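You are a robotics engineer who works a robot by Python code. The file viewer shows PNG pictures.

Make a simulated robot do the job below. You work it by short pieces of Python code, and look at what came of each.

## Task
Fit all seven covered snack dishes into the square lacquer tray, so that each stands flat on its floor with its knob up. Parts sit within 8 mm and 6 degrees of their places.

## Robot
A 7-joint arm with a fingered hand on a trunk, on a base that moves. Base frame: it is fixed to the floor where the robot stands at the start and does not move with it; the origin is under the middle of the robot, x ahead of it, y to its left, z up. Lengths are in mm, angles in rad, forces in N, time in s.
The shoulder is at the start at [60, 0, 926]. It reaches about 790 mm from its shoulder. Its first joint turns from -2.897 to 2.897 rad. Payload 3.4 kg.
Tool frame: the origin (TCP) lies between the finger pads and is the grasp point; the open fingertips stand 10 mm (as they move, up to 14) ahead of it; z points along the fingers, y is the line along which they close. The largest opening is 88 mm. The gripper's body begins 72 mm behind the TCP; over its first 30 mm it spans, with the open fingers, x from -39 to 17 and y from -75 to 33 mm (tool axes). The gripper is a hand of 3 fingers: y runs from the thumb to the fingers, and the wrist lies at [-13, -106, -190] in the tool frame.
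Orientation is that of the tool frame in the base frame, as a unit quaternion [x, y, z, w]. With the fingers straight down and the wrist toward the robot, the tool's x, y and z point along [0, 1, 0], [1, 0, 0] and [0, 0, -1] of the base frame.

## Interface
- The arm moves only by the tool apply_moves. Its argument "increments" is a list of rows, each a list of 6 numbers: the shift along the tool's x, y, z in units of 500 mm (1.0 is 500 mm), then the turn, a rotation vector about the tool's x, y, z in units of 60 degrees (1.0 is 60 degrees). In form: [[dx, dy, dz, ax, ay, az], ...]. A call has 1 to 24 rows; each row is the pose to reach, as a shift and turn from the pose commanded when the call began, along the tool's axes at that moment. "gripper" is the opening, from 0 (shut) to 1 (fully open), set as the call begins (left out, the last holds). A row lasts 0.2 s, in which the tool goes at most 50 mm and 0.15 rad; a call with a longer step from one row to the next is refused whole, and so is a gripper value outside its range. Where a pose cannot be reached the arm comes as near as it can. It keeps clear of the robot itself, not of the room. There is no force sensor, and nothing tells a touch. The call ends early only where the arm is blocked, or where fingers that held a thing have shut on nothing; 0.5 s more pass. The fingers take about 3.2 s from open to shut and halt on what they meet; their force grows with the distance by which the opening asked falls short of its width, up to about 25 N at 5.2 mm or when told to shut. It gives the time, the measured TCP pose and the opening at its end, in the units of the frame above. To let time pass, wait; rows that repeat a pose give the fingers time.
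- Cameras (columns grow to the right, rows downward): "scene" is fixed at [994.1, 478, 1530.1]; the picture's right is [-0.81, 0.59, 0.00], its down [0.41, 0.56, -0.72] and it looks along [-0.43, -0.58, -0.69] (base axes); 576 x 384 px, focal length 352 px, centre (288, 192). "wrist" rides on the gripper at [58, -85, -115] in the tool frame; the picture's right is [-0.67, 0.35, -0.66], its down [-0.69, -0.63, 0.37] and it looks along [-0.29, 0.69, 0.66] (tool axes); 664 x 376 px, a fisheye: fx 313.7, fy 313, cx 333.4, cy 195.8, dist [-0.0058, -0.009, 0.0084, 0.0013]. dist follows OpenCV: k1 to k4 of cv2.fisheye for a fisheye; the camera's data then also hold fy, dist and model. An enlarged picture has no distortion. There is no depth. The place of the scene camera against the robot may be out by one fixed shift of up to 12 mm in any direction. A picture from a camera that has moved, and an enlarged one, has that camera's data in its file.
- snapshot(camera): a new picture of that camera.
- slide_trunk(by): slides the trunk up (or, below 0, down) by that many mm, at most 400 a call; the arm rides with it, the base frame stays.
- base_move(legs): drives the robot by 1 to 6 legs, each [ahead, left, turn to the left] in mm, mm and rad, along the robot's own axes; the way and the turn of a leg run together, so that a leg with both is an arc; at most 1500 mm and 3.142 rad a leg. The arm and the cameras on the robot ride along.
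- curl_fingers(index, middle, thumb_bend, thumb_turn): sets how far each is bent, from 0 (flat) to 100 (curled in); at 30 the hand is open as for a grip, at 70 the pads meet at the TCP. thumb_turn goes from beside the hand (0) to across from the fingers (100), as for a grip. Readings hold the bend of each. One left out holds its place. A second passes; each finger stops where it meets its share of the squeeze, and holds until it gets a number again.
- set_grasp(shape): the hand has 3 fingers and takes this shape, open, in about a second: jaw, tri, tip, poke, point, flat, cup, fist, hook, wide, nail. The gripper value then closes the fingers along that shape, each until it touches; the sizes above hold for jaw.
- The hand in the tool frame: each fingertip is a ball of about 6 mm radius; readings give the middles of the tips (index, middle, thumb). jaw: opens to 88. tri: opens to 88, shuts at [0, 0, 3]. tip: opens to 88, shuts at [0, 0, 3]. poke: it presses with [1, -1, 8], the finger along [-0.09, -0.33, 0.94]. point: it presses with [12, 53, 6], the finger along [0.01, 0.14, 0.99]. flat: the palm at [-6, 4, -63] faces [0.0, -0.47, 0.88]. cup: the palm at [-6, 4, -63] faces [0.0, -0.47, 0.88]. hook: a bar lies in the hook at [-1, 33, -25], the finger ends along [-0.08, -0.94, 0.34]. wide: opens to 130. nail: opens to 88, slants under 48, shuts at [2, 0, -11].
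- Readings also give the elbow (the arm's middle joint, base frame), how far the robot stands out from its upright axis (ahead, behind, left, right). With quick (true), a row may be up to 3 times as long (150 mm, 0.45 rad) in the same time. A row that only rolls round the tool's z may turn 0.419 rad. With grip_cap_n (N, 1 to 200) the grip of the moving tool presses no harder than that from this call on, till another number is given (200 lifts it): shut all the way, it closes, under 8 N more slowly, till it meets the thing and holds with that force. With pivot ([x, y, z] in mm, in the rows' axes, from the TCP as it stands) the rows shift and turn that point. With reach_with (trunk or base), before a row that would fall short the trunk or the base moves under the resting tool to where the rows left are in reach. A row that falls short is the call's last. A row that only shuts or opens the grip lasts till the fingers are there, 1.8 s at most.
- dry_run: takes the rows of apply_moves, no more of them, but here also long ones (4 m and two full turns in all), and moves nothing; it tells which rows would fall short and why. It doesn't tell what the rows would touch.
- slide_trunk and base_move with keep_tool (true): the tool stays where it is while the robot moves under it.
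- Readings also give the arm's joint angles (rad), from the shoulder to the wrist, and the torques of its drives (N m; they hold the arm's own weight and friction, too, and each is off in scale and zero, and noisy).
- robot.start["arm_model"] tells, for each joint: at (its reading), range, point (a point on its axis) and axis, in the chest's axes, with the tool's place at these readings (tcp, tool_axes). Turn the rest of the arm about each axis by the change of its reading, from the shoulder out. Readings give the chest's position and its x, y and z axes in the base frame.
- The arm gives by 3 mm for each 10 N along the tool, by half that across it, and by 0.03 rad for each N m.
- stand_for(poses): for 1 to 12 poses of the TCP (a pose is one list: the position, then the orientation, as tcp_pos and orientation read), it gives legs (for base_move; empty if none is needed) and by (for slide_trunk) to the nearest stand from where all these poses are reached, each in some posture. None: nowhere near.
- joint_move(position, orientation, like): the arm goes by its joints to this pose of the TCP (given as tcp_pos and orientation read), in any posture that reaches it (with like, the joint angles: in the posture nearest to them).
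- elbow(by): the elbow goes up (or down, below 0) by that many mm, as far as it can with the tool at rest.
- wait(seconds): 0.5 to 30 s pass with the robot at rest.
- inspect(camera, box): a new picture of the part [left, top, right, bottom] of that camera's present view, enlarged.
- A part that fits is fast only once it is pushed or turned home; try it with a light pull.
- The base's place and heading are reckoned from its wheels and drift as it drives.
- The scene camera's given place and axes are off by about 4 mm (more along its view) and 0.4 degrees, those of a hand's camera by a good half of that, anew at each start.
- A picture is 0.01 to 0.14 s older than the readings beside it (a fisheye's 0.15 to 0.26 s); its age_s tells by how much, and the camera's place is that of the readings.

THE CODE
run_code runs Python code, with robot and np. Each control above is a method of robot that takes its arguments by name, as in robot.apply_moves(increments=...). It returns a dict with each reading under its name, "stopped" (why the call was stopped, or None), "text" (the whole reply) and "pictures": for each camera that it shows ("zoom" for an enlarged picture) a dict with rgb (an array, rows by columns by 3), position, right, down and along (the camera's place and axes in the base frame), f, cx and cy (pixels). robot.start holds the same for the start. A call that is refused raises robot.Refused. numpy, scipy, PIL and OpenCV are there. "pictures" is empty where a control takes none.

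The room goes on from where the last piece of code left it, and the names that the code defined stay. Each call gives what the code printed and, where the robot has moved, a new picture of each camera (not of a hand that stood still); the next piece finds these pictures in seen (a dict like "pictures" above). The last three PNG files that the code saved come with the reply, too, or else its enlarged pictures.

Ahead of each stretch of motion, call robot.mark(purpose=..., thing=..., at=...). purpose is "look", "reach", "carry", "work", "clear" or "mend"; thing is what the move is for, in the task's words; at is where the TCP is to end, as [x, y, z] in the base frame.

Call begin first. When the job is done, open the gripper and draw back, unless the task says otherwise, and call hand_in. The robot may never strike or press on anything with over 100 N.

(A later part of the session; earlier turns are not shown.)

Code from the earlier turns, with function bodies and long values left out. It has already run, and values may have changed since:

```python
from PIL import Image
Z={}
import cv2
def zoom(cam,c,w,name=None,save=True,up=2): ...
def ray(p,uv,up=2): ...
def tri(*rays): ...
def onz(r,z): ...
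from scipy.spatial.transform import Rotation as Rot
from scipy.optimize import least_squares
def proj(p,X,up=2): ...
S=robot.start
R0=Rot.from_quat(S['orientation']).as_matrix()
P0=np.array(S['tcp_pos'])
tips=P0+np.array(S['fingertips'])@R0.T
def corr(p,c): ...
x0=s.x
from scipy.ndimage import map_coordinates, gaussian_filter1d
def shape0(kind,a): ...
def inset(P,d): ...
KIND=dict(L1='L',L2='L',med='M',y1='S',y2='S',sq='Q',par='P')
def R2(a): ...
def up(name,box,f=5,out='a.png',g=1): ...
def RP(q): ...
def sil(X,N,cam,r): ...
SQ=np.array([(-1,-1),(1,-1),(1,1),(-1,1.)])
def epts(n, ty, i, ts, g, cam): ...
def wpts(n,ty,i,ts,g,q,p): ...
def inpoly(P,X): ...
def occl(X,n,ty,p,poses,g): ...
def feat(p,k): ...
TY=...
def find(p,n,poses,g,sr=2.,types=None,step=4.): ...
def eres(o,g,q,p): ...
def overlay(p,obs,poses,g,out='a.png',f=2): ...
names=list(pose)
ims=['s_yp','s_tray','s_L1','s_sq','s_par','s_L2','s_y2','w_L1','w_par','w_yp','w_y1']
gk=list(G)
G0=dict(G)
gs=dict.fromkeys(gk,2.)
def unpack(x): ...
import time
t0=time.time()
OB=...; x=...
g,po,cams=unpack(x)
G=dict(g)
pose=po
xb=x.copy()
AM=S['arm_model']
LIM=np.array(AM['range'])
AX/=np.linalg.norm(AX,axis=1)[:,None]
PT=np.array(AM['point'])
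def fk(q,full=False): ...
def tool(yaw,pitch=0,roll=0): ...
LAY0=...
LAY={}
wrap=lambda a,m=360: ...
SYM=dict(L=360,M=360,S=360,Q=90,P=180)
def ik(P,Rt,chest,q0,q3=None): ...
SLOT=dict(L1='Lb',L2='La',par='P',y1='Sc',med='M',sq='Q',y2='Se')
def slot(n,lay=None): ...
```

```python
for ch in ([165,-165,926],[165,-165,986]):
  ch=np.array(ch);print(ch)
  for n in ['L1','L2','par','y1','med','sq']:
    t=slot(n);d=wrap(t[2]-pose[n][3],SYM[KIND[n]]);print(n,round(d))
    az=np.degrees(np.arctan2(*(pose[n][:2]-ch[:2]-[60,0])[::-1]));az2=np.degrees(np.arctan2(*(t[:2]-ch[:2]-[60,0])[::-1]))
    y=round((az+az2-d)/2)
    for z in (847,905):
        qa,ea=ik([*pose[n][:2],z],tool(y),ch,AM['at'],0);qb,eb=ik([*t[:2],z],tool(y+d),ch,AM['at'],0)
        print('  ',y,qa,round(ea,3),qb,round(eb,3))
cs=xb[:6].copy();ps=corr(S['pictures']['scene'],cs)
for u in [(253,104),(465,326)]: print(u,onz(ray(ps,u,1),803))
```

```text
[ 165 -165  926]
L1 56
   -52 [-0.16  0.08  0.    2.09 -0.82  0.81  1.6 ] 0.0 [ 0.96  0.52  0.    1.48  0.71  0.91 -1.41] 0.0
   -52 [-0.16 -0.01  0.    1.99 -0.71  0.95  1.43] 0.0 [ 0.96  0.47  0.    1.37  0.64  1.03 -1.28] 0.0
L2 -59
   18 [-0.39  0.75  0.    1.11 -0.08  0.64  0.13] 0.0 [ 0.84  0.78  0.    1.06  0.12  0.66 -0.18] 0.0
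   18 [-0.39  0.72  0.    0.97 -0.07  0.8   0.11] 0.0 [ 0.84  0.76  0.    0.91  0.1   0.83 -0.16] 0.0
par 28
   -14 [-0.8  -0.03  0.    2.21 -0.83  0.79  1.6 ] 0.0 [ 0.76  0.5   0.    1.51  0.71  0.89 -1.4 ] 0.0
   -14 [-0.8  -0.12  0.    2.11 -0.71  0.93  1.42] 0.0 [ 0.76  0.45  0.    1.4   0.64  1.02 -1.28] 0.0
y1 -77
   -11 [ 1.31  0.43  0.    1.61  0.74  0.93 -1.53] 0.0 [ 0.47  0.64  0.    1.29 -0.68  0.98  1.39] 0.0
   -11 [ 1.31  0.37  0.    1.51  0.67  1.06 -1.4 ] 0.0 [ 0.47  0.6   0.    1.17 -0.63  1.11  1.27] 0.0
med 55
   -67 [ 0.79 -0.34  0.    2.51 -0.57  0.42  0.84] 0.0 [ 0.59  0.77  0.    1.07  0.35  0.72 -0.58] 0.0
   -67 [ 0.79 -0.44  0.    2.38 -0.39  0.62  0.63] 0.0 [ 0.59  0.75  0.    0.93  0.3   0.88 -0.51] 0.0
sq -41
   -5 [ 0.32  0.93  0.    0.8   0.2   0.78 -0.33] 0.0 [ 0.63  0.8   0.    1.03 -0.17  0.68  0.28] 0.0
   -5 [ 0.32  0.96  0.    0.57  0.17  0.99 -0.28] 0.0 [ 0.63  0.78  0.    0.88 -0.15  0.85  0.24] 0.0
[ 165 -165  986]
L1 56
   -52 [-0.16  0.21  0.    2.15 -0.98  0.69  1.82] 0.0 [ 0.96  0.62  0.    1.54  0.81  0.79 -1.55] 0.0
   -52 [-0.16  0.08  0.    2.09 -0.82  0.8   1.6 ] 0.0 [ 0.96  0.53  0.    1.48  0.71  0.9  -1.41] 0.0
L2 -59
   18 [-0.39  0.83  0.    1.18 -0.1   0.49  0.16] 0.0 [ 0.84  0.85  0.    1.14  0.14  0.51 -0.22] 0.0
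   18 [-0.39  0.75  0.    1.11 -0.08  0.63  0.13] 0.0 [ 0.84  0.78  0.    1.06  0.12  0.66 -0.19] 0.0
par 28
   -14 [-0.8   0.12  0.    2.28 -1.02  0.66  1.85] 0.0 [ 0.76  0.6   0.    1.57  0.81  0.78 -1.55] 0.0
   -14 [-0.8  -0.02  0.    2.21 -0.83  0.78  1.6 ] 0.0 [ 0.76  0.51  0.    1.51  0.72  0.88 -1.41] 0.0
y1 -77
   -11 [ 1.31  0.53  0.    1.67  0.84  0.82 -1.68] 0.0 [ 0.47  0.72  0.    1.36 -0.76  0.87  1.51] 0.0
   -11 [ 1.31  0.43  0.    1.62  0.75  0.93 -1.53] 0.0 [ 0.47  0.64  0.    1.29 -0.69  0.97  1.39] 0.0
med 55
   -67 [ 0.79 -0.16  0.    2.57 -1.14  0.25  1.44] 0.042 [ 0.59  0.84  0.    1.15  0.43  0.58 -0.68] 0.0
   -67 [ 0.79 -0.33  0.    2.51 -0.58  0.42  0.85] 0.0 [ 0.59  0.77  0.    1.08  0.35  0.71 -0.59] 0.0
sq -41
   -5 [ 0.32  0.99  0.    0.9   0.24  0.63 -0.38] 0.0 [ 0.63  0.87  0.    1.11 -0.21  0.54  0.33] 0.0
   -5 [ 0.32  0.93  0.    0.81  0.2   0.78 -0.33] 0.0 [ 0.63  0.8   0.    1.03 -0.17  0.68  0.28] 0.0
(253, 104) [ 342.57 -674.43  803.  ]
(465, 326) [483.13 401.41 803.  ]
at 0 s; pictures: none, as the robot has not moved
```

```python
ST={}
def upd(r,show=True):
    ST['r']=r;ST['P']=np.array(r['tcp_pos'],float);ST['R']=Rot.from_quat(r['orientation']).as_matrix()
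    if show: print({k:r[k] for k in('stopped','t','tcp_pos','orientation','grip_width','fingertips','joint angles','robot x, y, heading','chest position')})
    return r
def smooth_path(way,v=170.,w=.6,rad=35.,minrows=3):
    # way: list of (P,R); corners are rounded, speed eases in and out
    Ps=np.array([a for a,b in way],float);R0_=way[0][1];Vs=np.array([Rot.from_matrix(b@R0_.T).as_rotvec() for a,b in way])
    X=np.c_[Ps,Vs*v/w];L=np.r_[0,np.cumsum(np.linalg.norm(np.diff(X,axis=0),axis=1)+1e-6)];D=[X[0]]
    for i in range(1,len(X)-1):
        ra=min(rad,(L[i]-L[i-1])*.45);rb=min(rad*2,(L[i+1]-L[i])*.45)
        a=X[i]+(X[i-1]-X[i])*ra/(L[i]-L[i-1]);b=X[i]+(X[i+1]-X[i])*rb/(L[i+1]-L[i])
        D+=[(1-t)**2*a+2*t*(1-t)*X[i]+t*t*b for t in np.linspace(0,1,12)]
    D=np.array(D+[X[-1]]);L=np.r_[0,np.cumsum(np.linalg.norm(np.diff(D,axis=0),axis=1)+1e-9)]
    n=int(min(24,max(minrows,np.ceil(L[-1]/v/.2*1.15)+1)));t=np.arange(1,n+1)/n
    e=.25;s=np.where(t<e,t*t/(2*e),np.where(t>1-e,1-e-(1-t)**2/(2*e),t-e/2))/(1-e)*L[-1]
    Y=np.stack([np.interp(s,L,D[:,k]) for k in range(6)],1)
    return [(y[:3],Rot.from_rotvec(y[3:]*w/v).as_matrix()@R0_) for y in Y]
def rows(path):
    P,Rm=ST['cP'],ST['cR']
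    return [list(map(float,np.r_[(p-P)@Rm/500,Rot.from_matrix(Rm.T@r).as_rotvec()/np.radians(60)])) for p,r in path]
def go(way,dry=False,grip=None,cap=None,**k):
    path=smooth_path([(ST['cP'],ST['cR'])]+[(np.array(a,float),b) for a,b in way],**k);inc=rows(path)
    if dry: print(len(inc),robot.dry_run(increments=inc)['text']);return
    kw={}
    if grip is not None: kw['gripper']=grip
    if cap is not None: kw['grip_cap_n']=cap
    r=upd(robot.apply_moves(increments=inc,**kw));ST['cP'],ST['cR']=path[-1]
    if r['stopped']: print(r['text']);ST['cP'],ST['cR']=ST['P'],ST['R']
    return r
robot.mark(purpose='reach',thing='large green triangle dish',at=[628,-189,847])
r=upd(robot.base_move(legs=[[164,-161,0]]));ST['cP'],ST['cR']=ST['P'].copy(),ST['R'].copy()
print(r['text'])
go([([628,-189,915],tool(-50)),([628,-189,885],tool(-50))],dry=True)
```

```text
{'stopped': None, 't': 1.9, 'tcp_pos': [489.0, -417.3, 1057.4], 'orientation': [0.708, 0.706, 0.001, 0.0], 'grip_width': 87.8, 'fingertips': [[5.0, 48.3, 1.9], [-8.7, 50.1, 2.6], [-0.1, -50.6, 1.6]], 'joint angles': [0.707, -0.117, -0.283, 1.6, 0.517, 1.304, -1.044], 'robot x, y, heading': [157.9, -167.6, -0.009], 'chest position': [161.3, -163.3, 924.7]}
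t: 1.9
tcp_pos: [489.0, -417.3, 1057.4]
orientation: [0.708, 0.706, 0.001, 0.0]
grip_width: 87.8
shape: jaw
bend: [30.0, 30.0, 30.0, 97.0]
fingertips: [[5.0, 48.3, 1.9], [-8.7, 50.1, 2.6], [-0.1, -50.6, 1.6]]
joint angles: [0.707, -0.117, -0.283, 1.6, 0.517, 1.304, -1.044]
joint torques: [0.42, -3.62, 0.51, -4.07, 0.31, -0.14, 0.05]
elbow: [216.3, -170.9, 1188.2]
trunk travel left (down, up): [-399.0, 191.0]
robot x, y, heading: [157.9, -167.6, -0.009]
stands out: [392.0, 259.0, 262.0, 314.0]
chest position: [161.3, -163.3, 924.7]
chest axes: [[1.0, -0.0032, 0.0006], [0.0032, 1.0, -0.0001], [-0.0006, 0.0001, 1.0]]
16 every row is in reach
fingertips at the last pose, as now bent (base frame): [[664.0, -224.0, 883.0], [654.0, -234.0, 882.0], [597.0, -152.0, 884.0]]
at 2 s; pictures: scene, wrist
```

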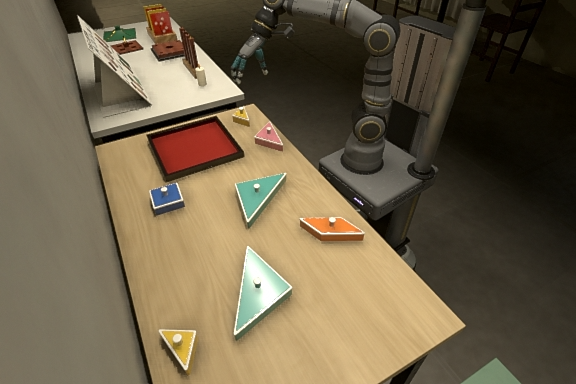

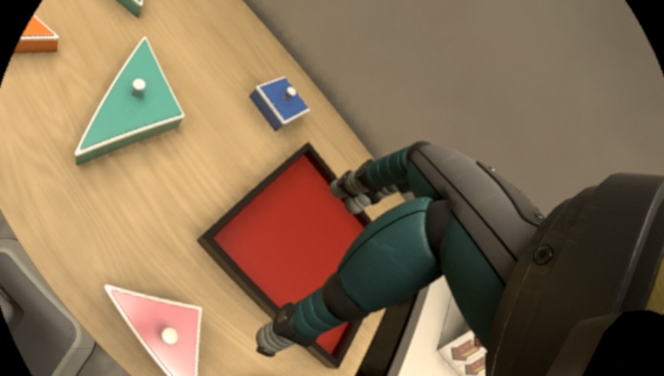

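```python
def fish(p,X):
    X=np.atleast_2d(X)-p['position'];x,y,z=X@p['right'],X@p['down'],X@p['along'];r=np.hypot(x,y);th=np.arctan2(r,z);k=[-0.0058,-0.009,0.0084,0.0013]
    td=th*(1+k[0]*th**2+k[1]*th**4+k[2]*th**6+k[3]*th**8);return np.stack([313.7*td*x/r+333.4,313*td*y/r+195.8],1)
def hider(p,polys):
    m=np.zeros((376,664),np.uint8)
    for q in polys: cv2.fillPoly(m,[np.array(q,np.int32)],1)
    def h(X):
        u=fish(p,X).astype(int);return m[np.clip(u[:,1],0,375),np.clip(u[:,0],0,663)]>0
    return h
_corr=corr
def corr(p,c):
    q=_corr(p,c)
    if 'mask' in p: q['hide']=lambda X:hider(q,p['mask'])(X)
    return q
_feat=feat
def feat(p,k):
    if k=='sat':
        if 'Fsat' not in p: im=p['rgb'].astype(float);p['Fsat']=255*(im.min(2)+3)/(im.max(2)+3)
        return p['Fsat']
    return _feat(p,k)
TY['D']=('sat',-1,25,.5);G['t']=3.;G0['t']=3.
MOPEN=[[(325,180),(420,133),(664,160),(664,376),(470,376),(440,285),(365,330),(300,355),(250,362),(250,325),(325,275),(345,245),(365,220),(335,210)]]
VIEW={k:('s' if k[0]=='s' else 'w0') for k in ims}
for nm,c,w in [('w1_tray',(290,255),250),('w1_L1',(130,100),150),('w1_med',(155,330),130),('w1_sq',(280,105),90)]:
    zoom('wrist',c,w,nm,up=1.5)['mask']=MOPEN;VIEW[nm]='w1'
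CC=dict(s=xb[:6].copy(),w0=xb[6:12].copy(),w1=xb[6:12].copy());RD=dict(w0=(P0,R0),w1=(ST['P'],ST['R']))
rob=lambda r:np.sign(r)*np.sqrt(np.log1p(r*r))
def fitcam(ks,c0,objs,srs=(6,3,1.2,.7),po=None):
    c=np.array(c0,float);po=po or pose
    for sr in srs:
        ob={k:[o for n in objs for o in find(corr(Z[k],c),n,po,G,sr)] for k in ks}
        def res(x):
            cm={k:corr(Z[k],x) for k in ks}
            r=np.concatenate([eres(o,G,po[o['n']],cm[k])*o['w'] for k in ks for o in ob[k]]);s=max(1,sr*2)
            return np.r_[rob(r/s)*s*.4,(x[:3]-c0[:3])/4,(x[3:]-c0[3:])/.5]
        s=least_squares(res,c);c=s.x
    print('cam',c,'n',len(s.fun),'cost/n',round(s.cost/len(s.fun),3));return c,ob
CC['w1'],ob=fitcam([k for k in VIEW if VIEW[k]=='w1'],CC['w1'],names)
overlay(corr(Z['w1_tray'],CC['w1']),ob['w1_tray'],pose,G,'a.png');overlay(corr(Z['w1_L1'],CC['w1']),ob['w1_L1'],pose,G,'b.png');
```

```text
cam [-3.47  4.25  4.15 -0.14  0.27 -0.09] n 878 cost/n 0.068
at 2 s; pictures: w1_sq.png, a.png, b.png
```

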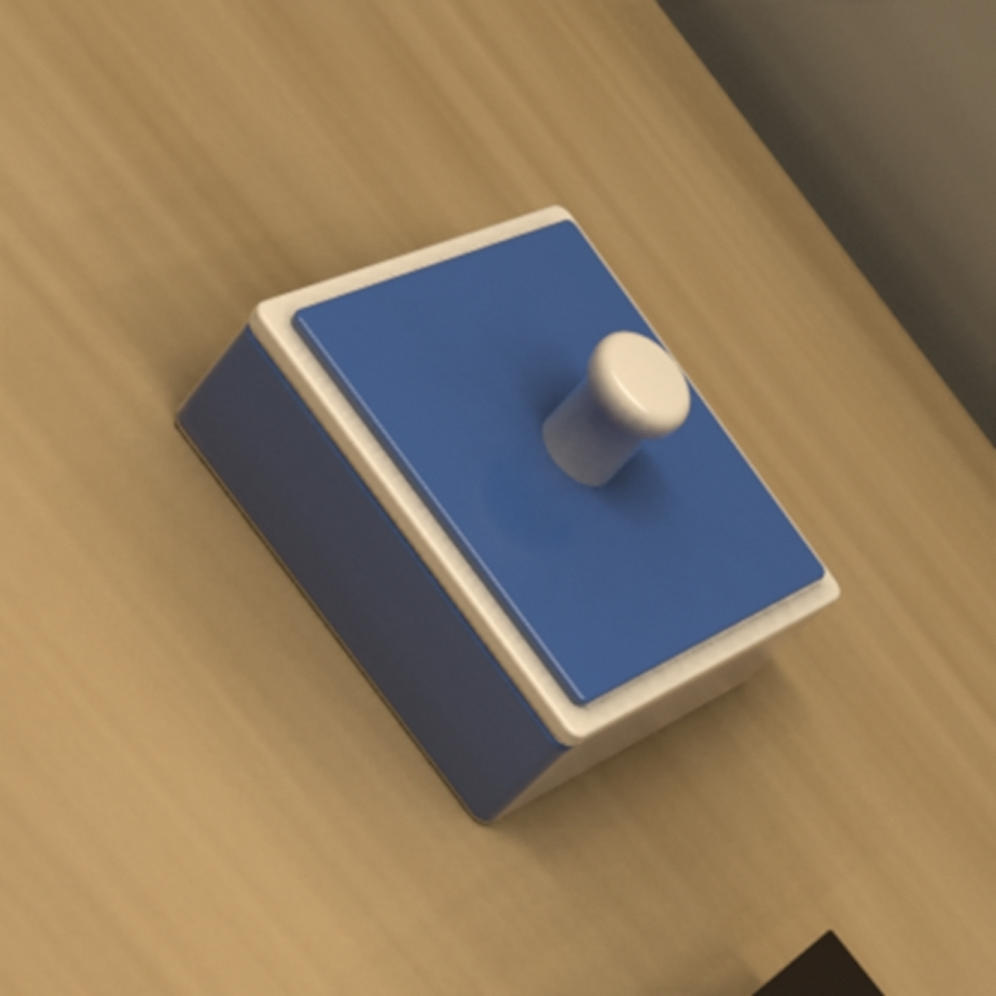

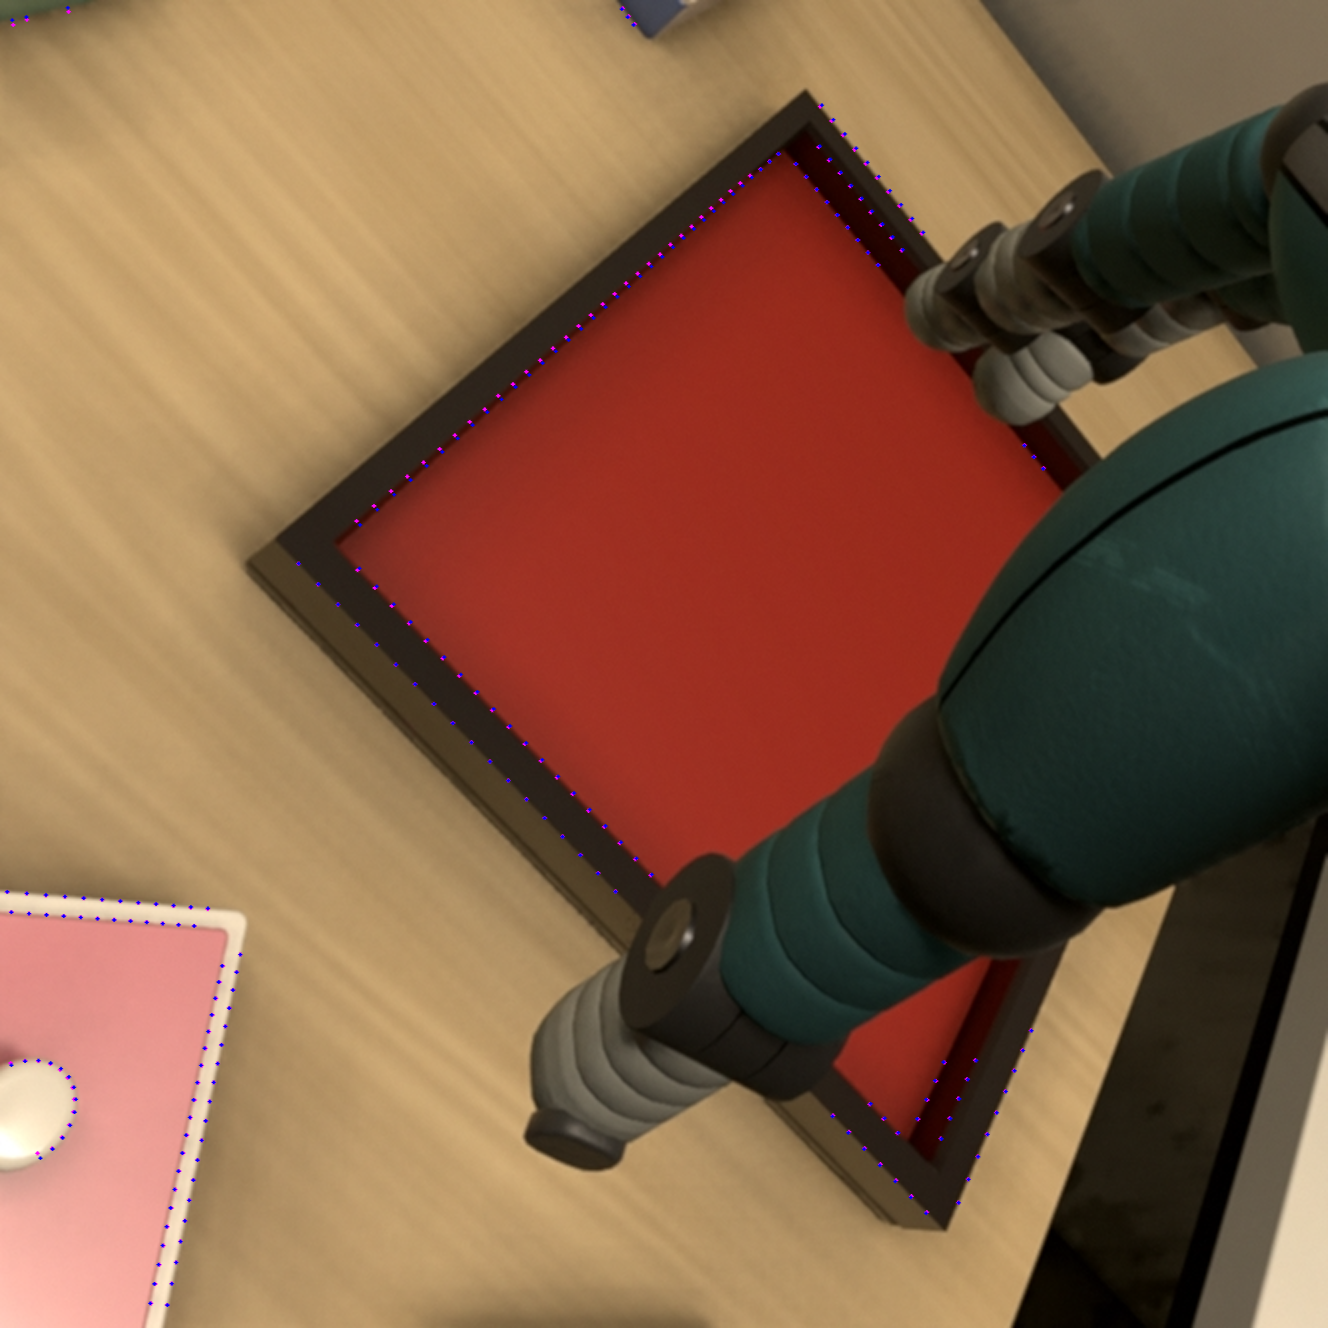

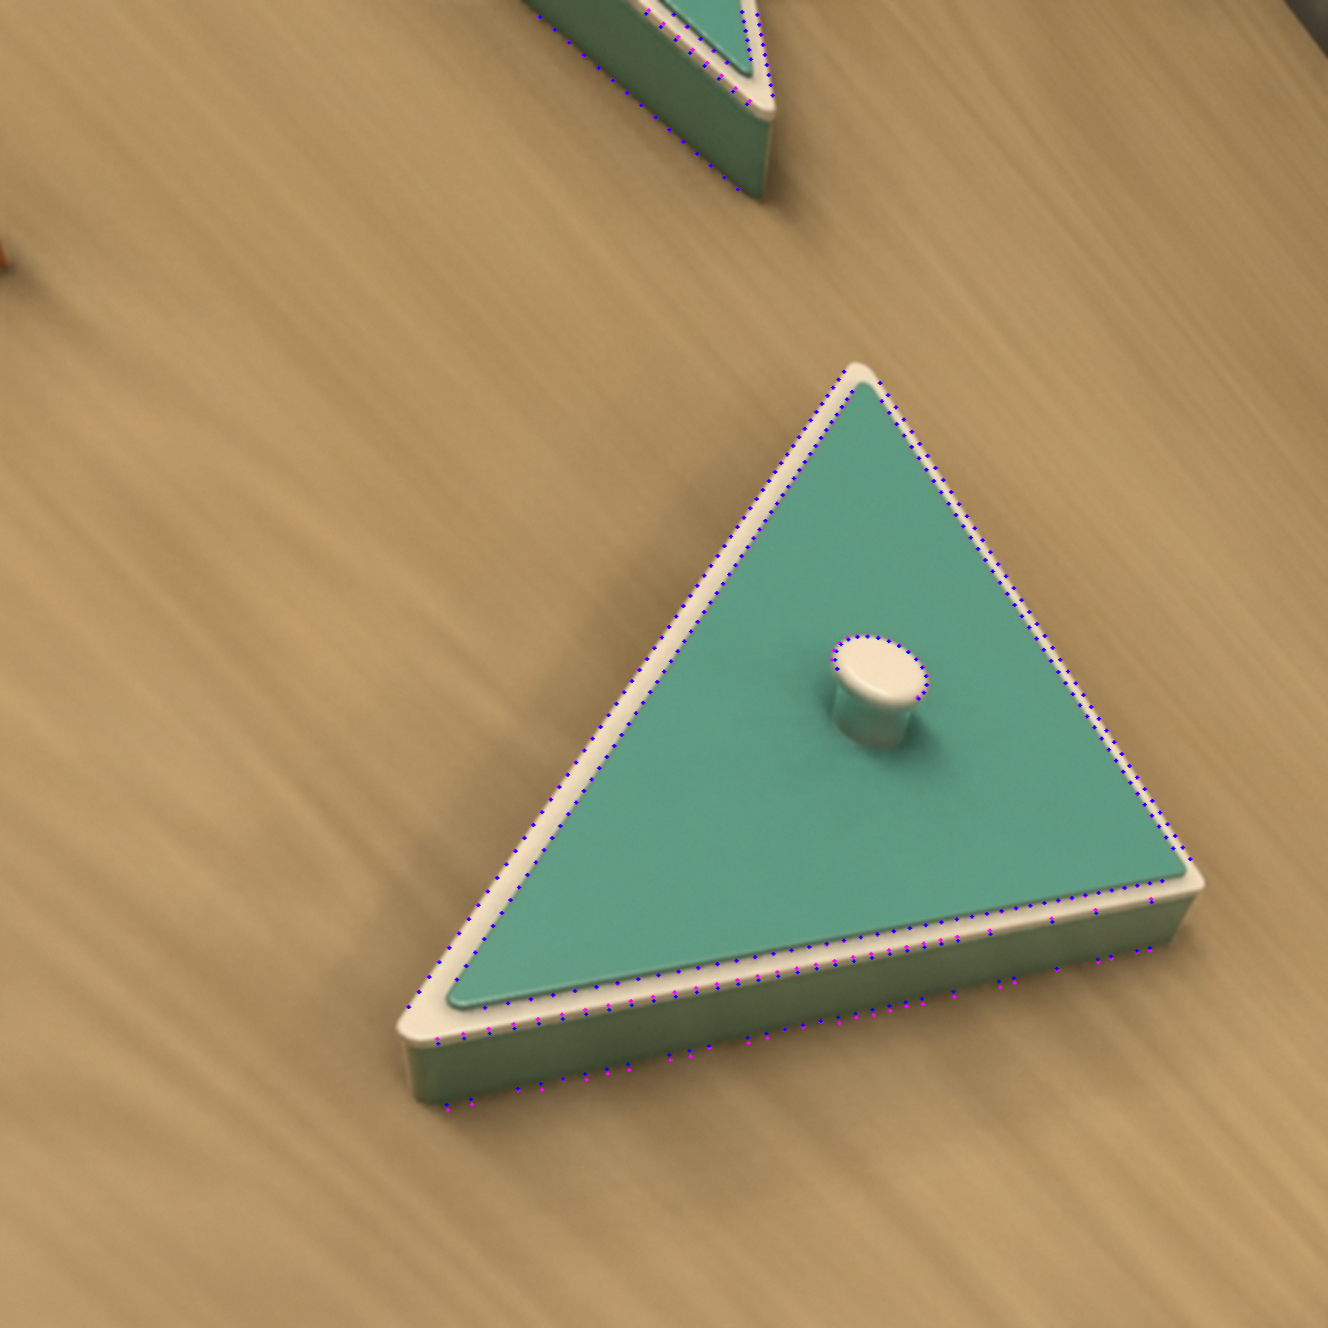

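```python
KN=np.array([-2.,0.5,0])
Rt=tool(-50);Pk=np.array([630.6,-193.4,0])-Rt@KN
robot.mark(purpose='reach',thing='large green triangle dish',at=[Pk[0],Pk[1],847])
go([([Pk[0],Pk[1],925],Rt),([Pk[0],Pk[1],880],Rt)],grip=0.45)
```

```text
{'stopped': None, 't': 5.5, 'tcp_pos': [632.9, -193.6, 881.1], 'orientation': [0.939, 0.344, 0.0, 0.003], 'grip_width': 39.3, 'fingertips': [[4.7, 26.8, 2.9], [-9.2, 24.7, 2.9], [0.5, -25.6, 1.9]], 'joint angles': [0.88, 0.075, 1.044, 2.014, -0.822, 0.892, 1.489], 'robot x, y, heading': [157.7, -167.4, -0.009], 'chest position': [161.5, -162.8, 924.7]}
at 5 s; pictures: scene, wrist
```

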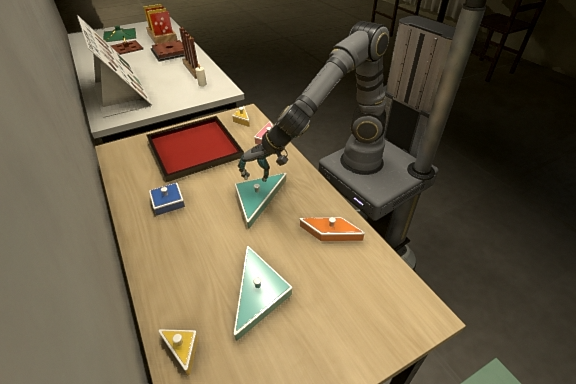

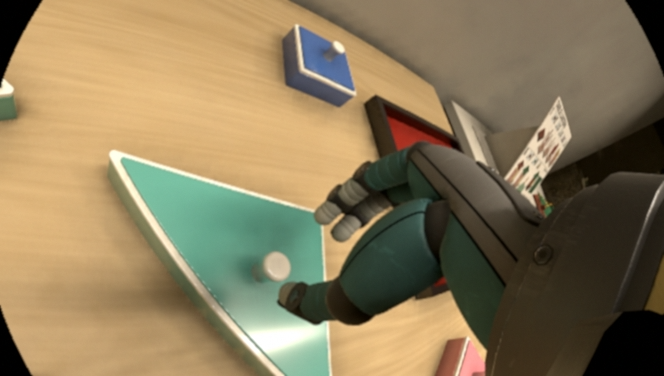

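```python
M45=[[(308,215),(350,165),(420,133),(664,160),(664,376),(470,376),(440,285),(365,330),(305,330),(272,305),(277,278),(330,275),(345,250),(325,240)]]
for nm,c,w in [('w2_L1',(230,260),260),('w2_sq',(360,85),190),('w2_f',(315,250),130)]:
    zoom('wrist',c,w,nm,save=False)['mask']=M45;VIEW[nm]='w2'
zoom('scene',(258,180),96,'s2_hand',save=False)
RD['w2']=(ST['P'],ST['R']);TIPS=dict(w0=np.array(S['fingertips']),w2=np.array(ST['r']['fingertips']))
CC['w2'],ob=fitcam([k for k in VIEW if VIEW[k]=='w2'],CC['w1'],names)
def circ(im,p,X,rad=6,f=2,col=(255,0,0)):
    for x in X:
        u=proj(p,x,f);d=(x-p['position'])@p['along'];cv2.circle(im,tuple(np.int32(u*16).tolist()),int(16*f*rad*p['f']/d),col,1,cv2.LINE_AA,4)
    return im
t2=ST['P']+TIPS['w2']@ST['R'].T
overlay(corr(Z['w2_L1'],CC['w2']),ob['w2_L1'],pose,G,'a.png')
Image.fromarray(circ(overlay(corr(Z['w2_f'],CC['w2']),ob['w2_f'],pose,G,None),Z['w2_f'],t2)).save('b.png')
c=CC['w2'];cp=Z['w2_f']['position'];t2w=Rot.from_rotvec(np.radians(c[3:])).apply(t2-cp)+cp+c[:3];print(t2w)
Image.fromarray(circ(overlay(corr(Z['s2_hand'],CC['s']),[],pose,G,None,4),corr(Z['s2_hand'],CC['s']),t2w,f=4)[300:1200,600:1700]).save('c.png')
```

```text
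cam [-5.57  1.83  7.67  0.01  0.3  -0.15] n 560 cost/n 0.059
[[ 647.3  -209.27  885.83]
 [ 635.31 -216.61  885.91]
 [ 610.35 -171.88  886.74]]
at 5 s; pictures: a.png, b.png, c.png
```

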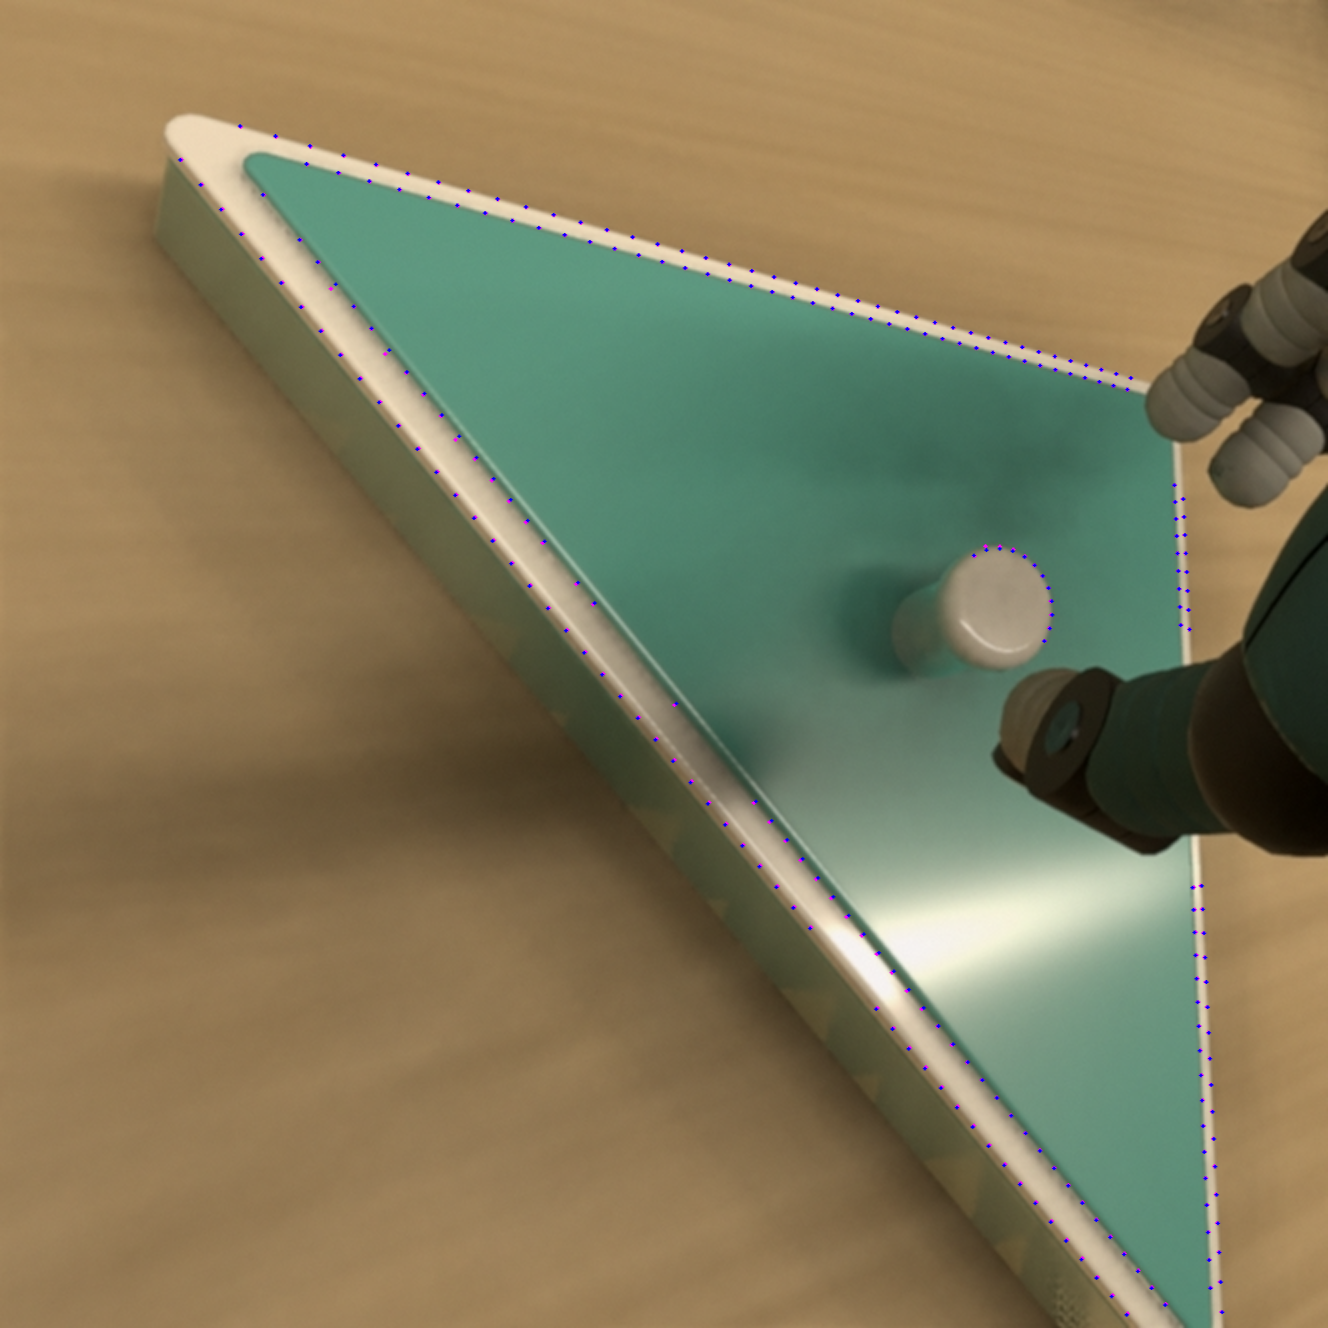

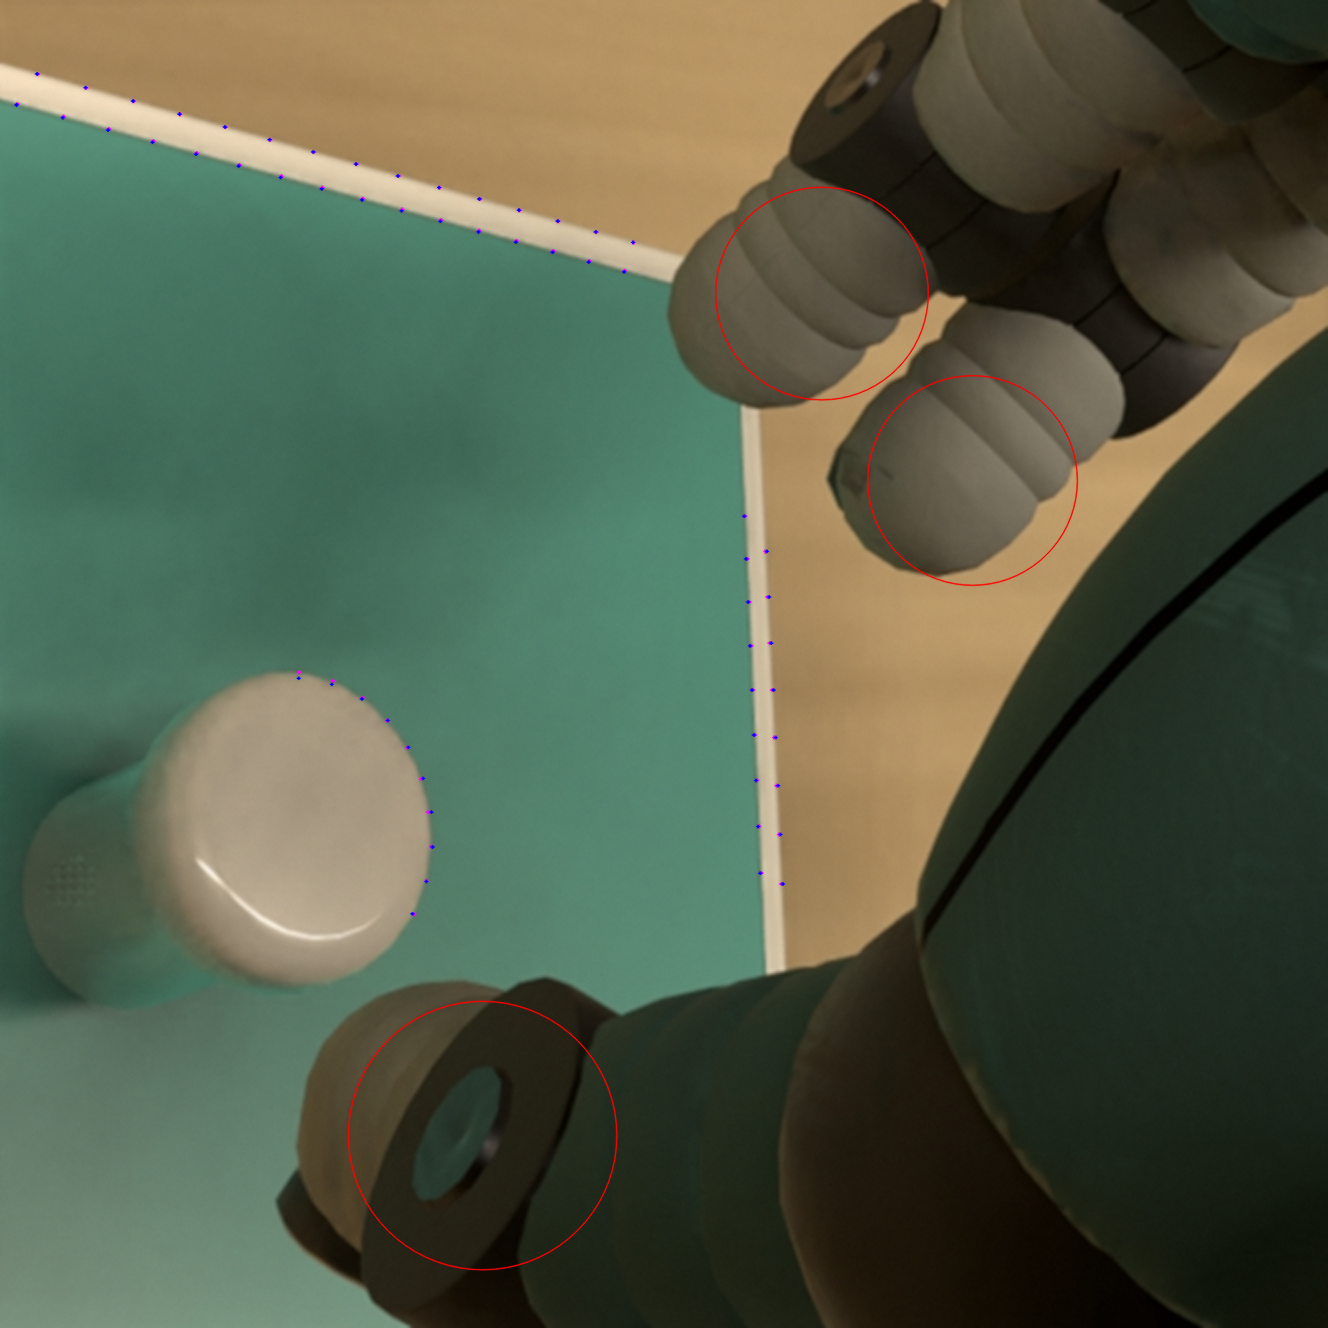

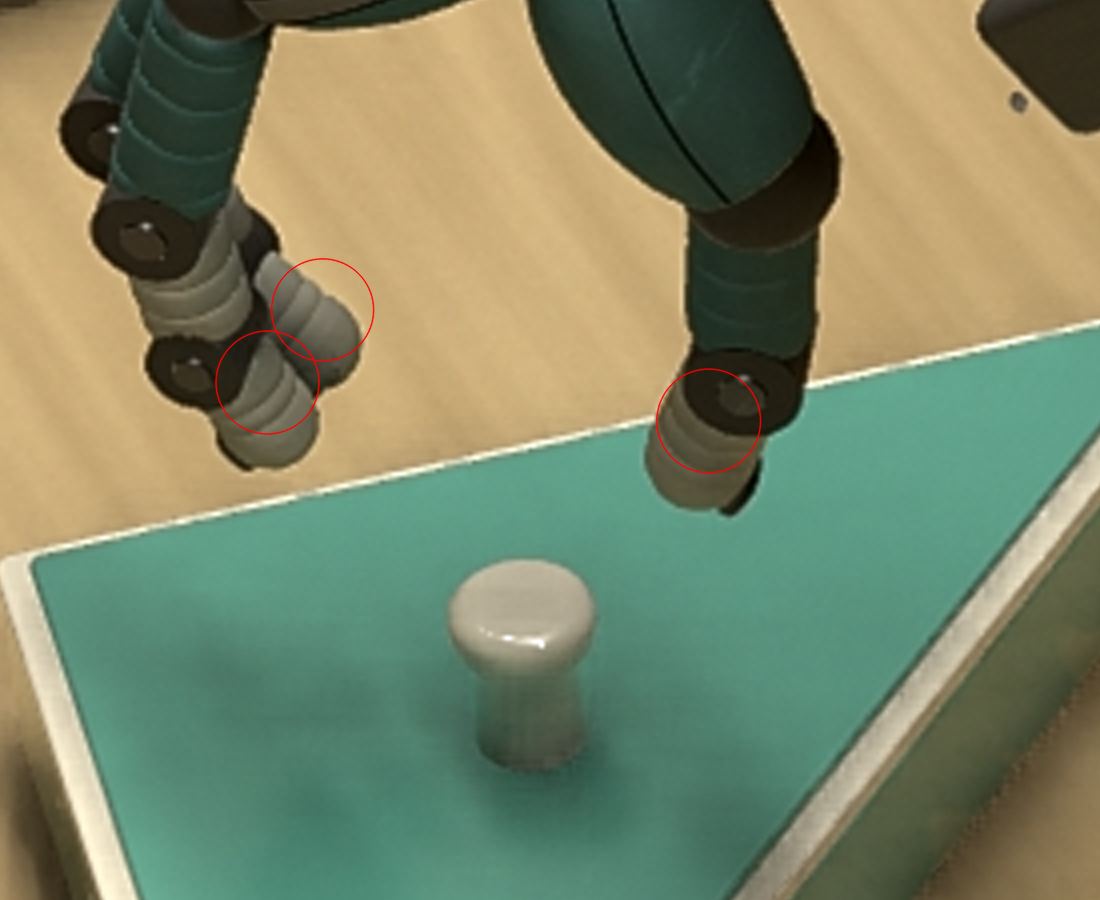

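```python
TY['E']=('lum',1,20,.2)
def bundle(srs=(1.,.6)):
    global G,pose
    vs=list(CC);ks=list(VIEW);nv=6*len(vs)
    def unp(x):
        g=dict(zip(gk,x[nv:nv+len(gk)]));y=x[nv+len(gk):].reshape(-1,3);cc=dict(zip(vs,x[:nv].reshape(-1,6)))
        return g,{n:np.array([a[0],a[1],803.08,a[2],0,0]) for n,a in zip(names,y)},{k:corr(Z[k],cc[VIEW[k]]) for k in ks},cc
    x=np.r_[np.concatenate([CC[v] for v in vs]),[G[k] for k in gk],np.array([pose[n][[0,1,3]] for n in names]).ravel()];c0=CC['s'].copy()
    for sr in srs:
        g,po,cams,cc=unp(x);OB={k:[o for n in names for o in find(cams[k],n,po,g,sr)] for k in ks}
        def res(x):
            g,po,cams,cc=unp(x)
            r=np.concatenate([eres(o,g,po[o['n']],cams[k])*o['w'] for k in ks for o in OB[k]])
            return np.r_[rob(r)*.4,(cc['s']-c0)[[0,1,2,5]]*100,[(g[k]-G0[k])/gs[k] for k in gk]]
        s=least_squares(res,x,max_nfev=6);x=s.x;print(s.cost,len(s.fun))
    G,pose,cams,cc=unp(x);CC.update(cc);print(CC);print({k:round(float(v),2) for k,v in G.items()});print(pose)
bundle()
pw=corr(Z['w2_f'],CC['w2']);psn=corr(Z['s2_hand'],CC['s']);c=CC['w2'];cp=Z['w2_f']['position'];t2w=Rot.from_rotvec(np.radians(c[3:])).apply(t2-cp)+cp+c[:3]
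T2=[]
for a,b,t,tr in zip([(768,308),(938,477),(425,1120)],[(270,420),(314,343),(700,458)],t2w,t2):
    X,e=tri(ray(pw,a),ray(psn,np.add(b,(600,300)),4));T2.append(X);print(X,e[0],'vs cam-nominal',X-t,'tool',(X-t)@ST['R'],'vs reading',X-tr)
```

```text
209.6142126297323 5047
177.25642608170065 4967
{'s': array([-4.62, -8.72, -5.36, -0.78, -0.04,  0.11]), 'w0': array([-0.32,  0.16,  3.04, -0.13,  0.26, -0.07]), 'w1': array([-3.54,  4.64,  3.79, -0.09,  0.22, -0.08]), 'w2': array([-5.86,  2.13,  8.19,  0.13,  0.25, -0.14])}
{'a': 236.4, 'd0': 0.91, 'dl': 3.79, 'H': 29.63, 'hl': 1.82, 't': 3.95, 'db': 0.19, 'r': 0.78, 'rl': 0.56, 'hk': 53.38, 'rk': 8.41, 'rb': 2.11, 'To': 131.27, 'Ti': 120.78, 'Th': 25.22, 'Tf': 6.72, 'Tc': 0.78, 'Tcz': 4.07}
{'L1': array([ 627.84, -188.2 ,  803.08, -152.98,    0.  ,    0.  ]), 'L2': array([793.61,  76.2 , 803.08,  51.8 ,   0.  ,   0.  ]), 'med': array([ 435.03, -414.71,  803.08, -107.46,    0.  ,    0.  ]), 'y1': array([ 441.88, -589.78,  803.08, -110.68,    0.  ,    0.  ]), 'y2': array([987.77,  92.48, 803.08,  96.89,   0.  ,   0.  ]), 'sq': array([ 846.05, -332.41,  803.08, -100.99,    0.  ,    0.  ]), 'par': array([541.4 ,  37.81, 803.08, -35.46,   0.  ,   0.  ]), 'tray': array([ 669.33, -529.52,  803.08,   -7.37,    0.  ,    0.  ])}
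[ 647.77 -208.52  881.13] [-0.   0.4 -0.4] vs cam-nominal [ 0.64  0.2  -4.99] tool [0.63 0.24 4.99] vs reading [-6.04  2.52  2.79]
[ 636.36 -217.5   881.32] [ 0.   0.5 -0.5] vs cam-nominal [ 1.21 -1.44 -4.85] tool [0.01 1.86 4.86] vs reading [-5.48  0.91  2.96]
[ 611.23 -172.61  880.93] [-0.1  0.2 -0.1] vs cam-nominal [ 1.06 -1.27 -6.15] tool [0.   1.63 6.16] vs reading [-5.52  1.14  1.88]
at 5 s; pictures: none, as the robot has not moved
```

```python
HE=np.array([.2,1.2,5.2])
tgt=ST['cP']+[1.7,5.6,-36.5]
robot.mark(purpose='reach',thing='large green triangle dish',at=tgt.tolist())
go([(tgt+[0,0,18],ST['cR']),(tgt,ST['cR'])],v=70)
def wtool(v,k):
    c=CC[v];cp=Z[k]['position'];Rc=Rot.from_rotvec(np.radians(c[3:])).as_matrix();P,Rm=RD[v]
    return Rc@(P+Rm@HE-cp)+cp+c[:3],Rc@Rm
for nm,c,w in [('w3_L1',(260,240),300),('w3_sq',(380,85),190)]:
    zoom('wrist',c,w,nm,save=False)['mask']=M45
RD['w3']=(ST['P'],ST['R'])
CC3,ob=fitcam(['w3_L1','w3_sq'],CC['w2'],names,srs=(3,1.2,.7));CC['w3']=CC3
Pw,Rw=wtool('w3','w3_L1');kn=(pose['L1'][:3]+[0,0,G['H']+G['hl']+10]-Pw)@Rw;print('knob in tool',kn)
if abs(kn-[-2,.5,3]).max()<1.6:
    upd(robot.apply_moves(increments=[[0]*6],gripper=0,grip_cap_n=20))
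zoom('scene',(258,190),96,'s3')
zoom('wrist',(315,250),130,'w3_f',up=1.5);
```

```text
{'stopped': None, 't': 6.8, 'tcp_pos': [633.4, -184.9, 842.8], 'orientation': [0.939, 0.344, 0.0, 0.003], 'grip_width': 39.3, 'fingertips': [[4.7, 26.8, 2.9], [-9.2, 24.7, 2.9], [0.5, -25.6, 1.9]], 'joint angles': [0.848, 0.218, 1.072, 2.065, -1.033, 0.904, 1.698], 'robot x, y, heading': [157.8, -167.4, -0.009], 'chest position': [161.5, -162.8, 925.0]}
cam [-3.14  1.73  8.86  0.11  0.31 -0.24] n 433 cost/n 0.054
knob in tool [-4.57  1.91  1.69]
at 7 s; pictures: scene, wrist, s3.png, w3_f.png
```

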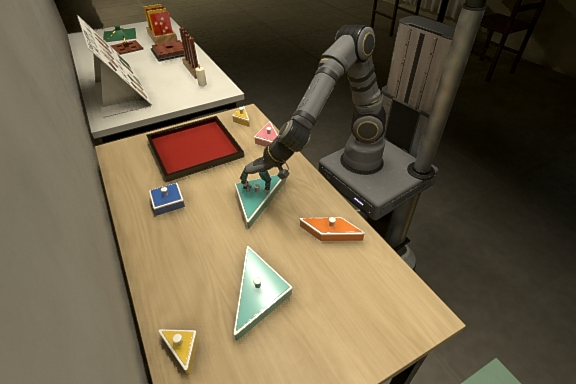

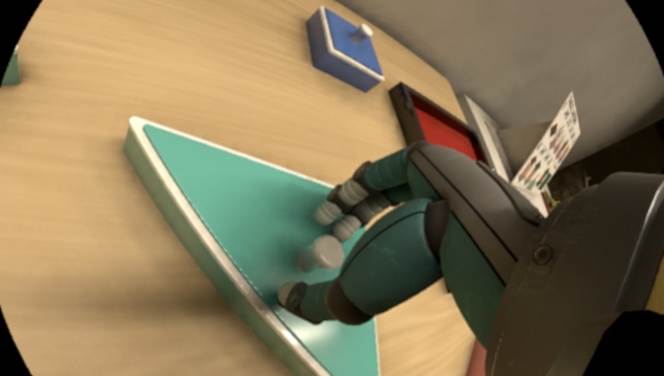

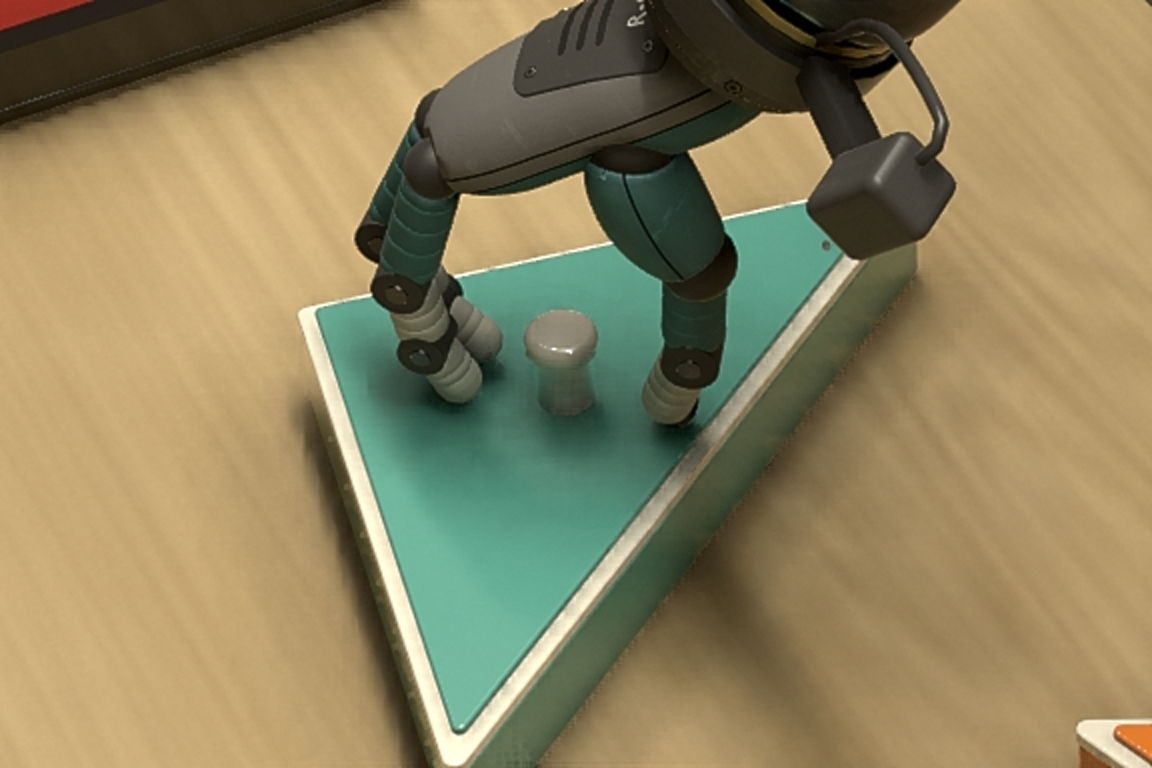

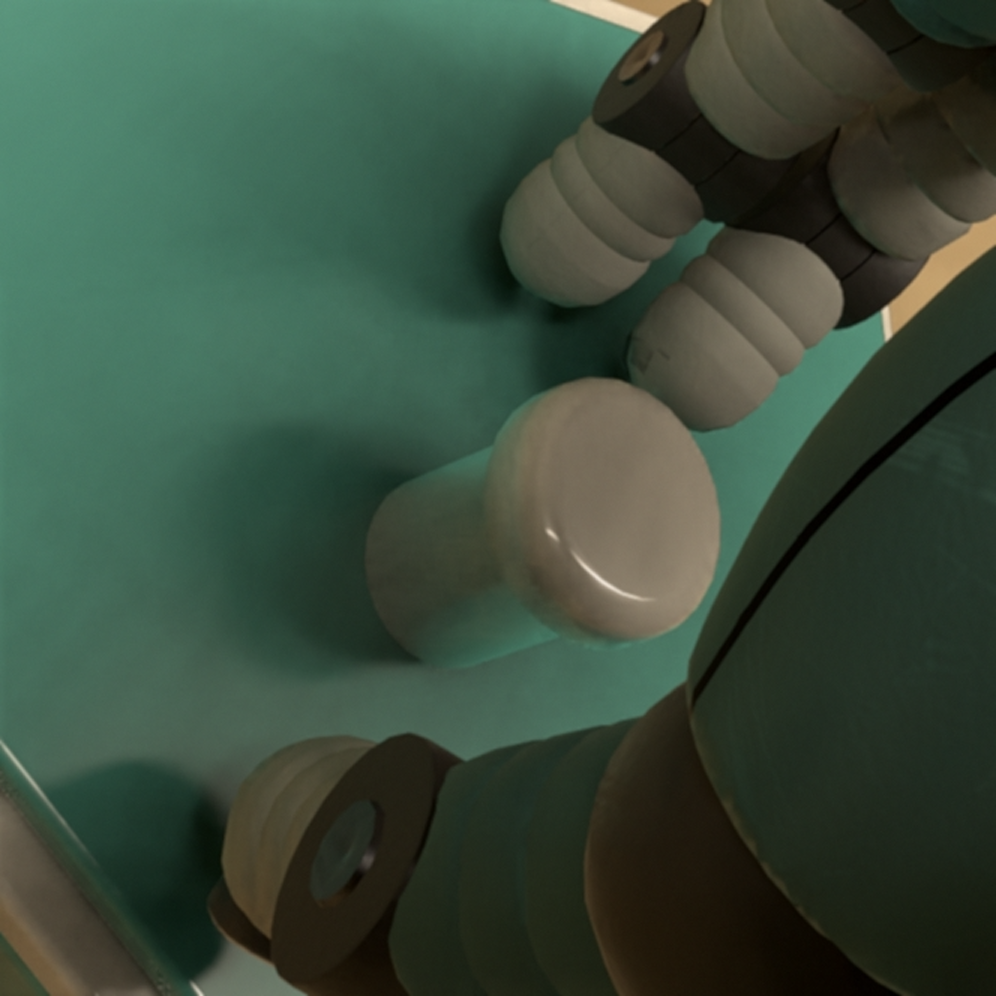

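```python
cnt=[3];LOG=[]
def wview(boxes,mask,objs,c0=None,srs=(4,2,1.,.7),show=False):
    cnt[0]+=1;v='w%d'%cnt[0];ks=[]
    for j,(c,w) in enumerate(boxes):
        k=v+'_%d'%j;zoom('wrist',c,w,k,save=False)['mask']=mask;ks.append(k)
    RD[v]=(ST['P'],ST['R']);ST['v'],ST['ks']=v,ks
    CC[v],ob=fitcam(ks,ST['c'] if c0 is None else c0,objs,srs);ST['c']=CC[v]
    ST['Pw'],ST['Rw']=wtool(v,ks[0]);LOG.append((ST['cP'],ST['P'],ST['Pw']))
    print('cmd',ST['cP'],'read-cmd',ST['P']-ST['cP'],'world-cmd',ST['Pw']-ST['cP'],'rot',np.degrees(Rot.from_matrix(ST['Rw']@ST['cR'].T).as_rotvec()))
    if show:
        Image.fromarray(np.hstack([overlay(corr(Z[k],CC[v]),ob[k],pose,G,None,1.2) for k in ks])).save('a.png')
def knob_in_tool(n): return (pose[n][:3]+[0,0,G['H']+G['hl']+10]-ST['Pw'])@ST['Rw']
print('world-cmd',Pw-ST['cP']);ST['c']=CC3
KN=np.array([-2,.5,3.])
go([(ST['cP']+Rw@(kn-KN),ST['cR'])],minrows=2)
wview([((260,240),300),((380,85),190)],M45,names);kn=knob_in_tool('L1');print(kn)
if abs(kn-KN).max()<1.7:
    upd(robot.apply_moves(increments=[[0]*6],gripper=0,grip_cap_n=20))
zoom('scene',(258,190),96,'s3')
zoom('wrist',(315,250),130,'w3_f',up=1.5);
```

```text
world-cmd [-3.39  2.33  2.7 ]
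{'stopped': None, 't': 7.4, 'tcp_pos': [632.2, -189.4, 844.5], 'orientation': [0.939, 0.344, 0.0, 0.003], 'grip_width': 39.3, 'fingertips': [[4.7, 26.8, 2.9], [-9.2, 24.7, 2.9], [0.5, -25.6, 1.9]], 'joint angles': [0.86, 0.204, 1.073, 2.068, -1.021, 0.894, 1.682], 'robot x, y, heading': [157.8, -167.4, -0.009], 'chest position': [161.4, -162.8, 925.0]}
cam [-3.93  3.49  5.57  0.11  0.28 -0.11] n 420 cost/n 0.063
cmd [ 632.45 -188.85  844.83] read-cmd [-0.25 -0.55 -0.33] world-cmd [-4.04  2.34 -0.21] rot [-0.21  0.16  0.13]
[-1.53  0.92  0.09]
at 7 s; pictures: scene, wrist, s3.png, w3_f.png
```

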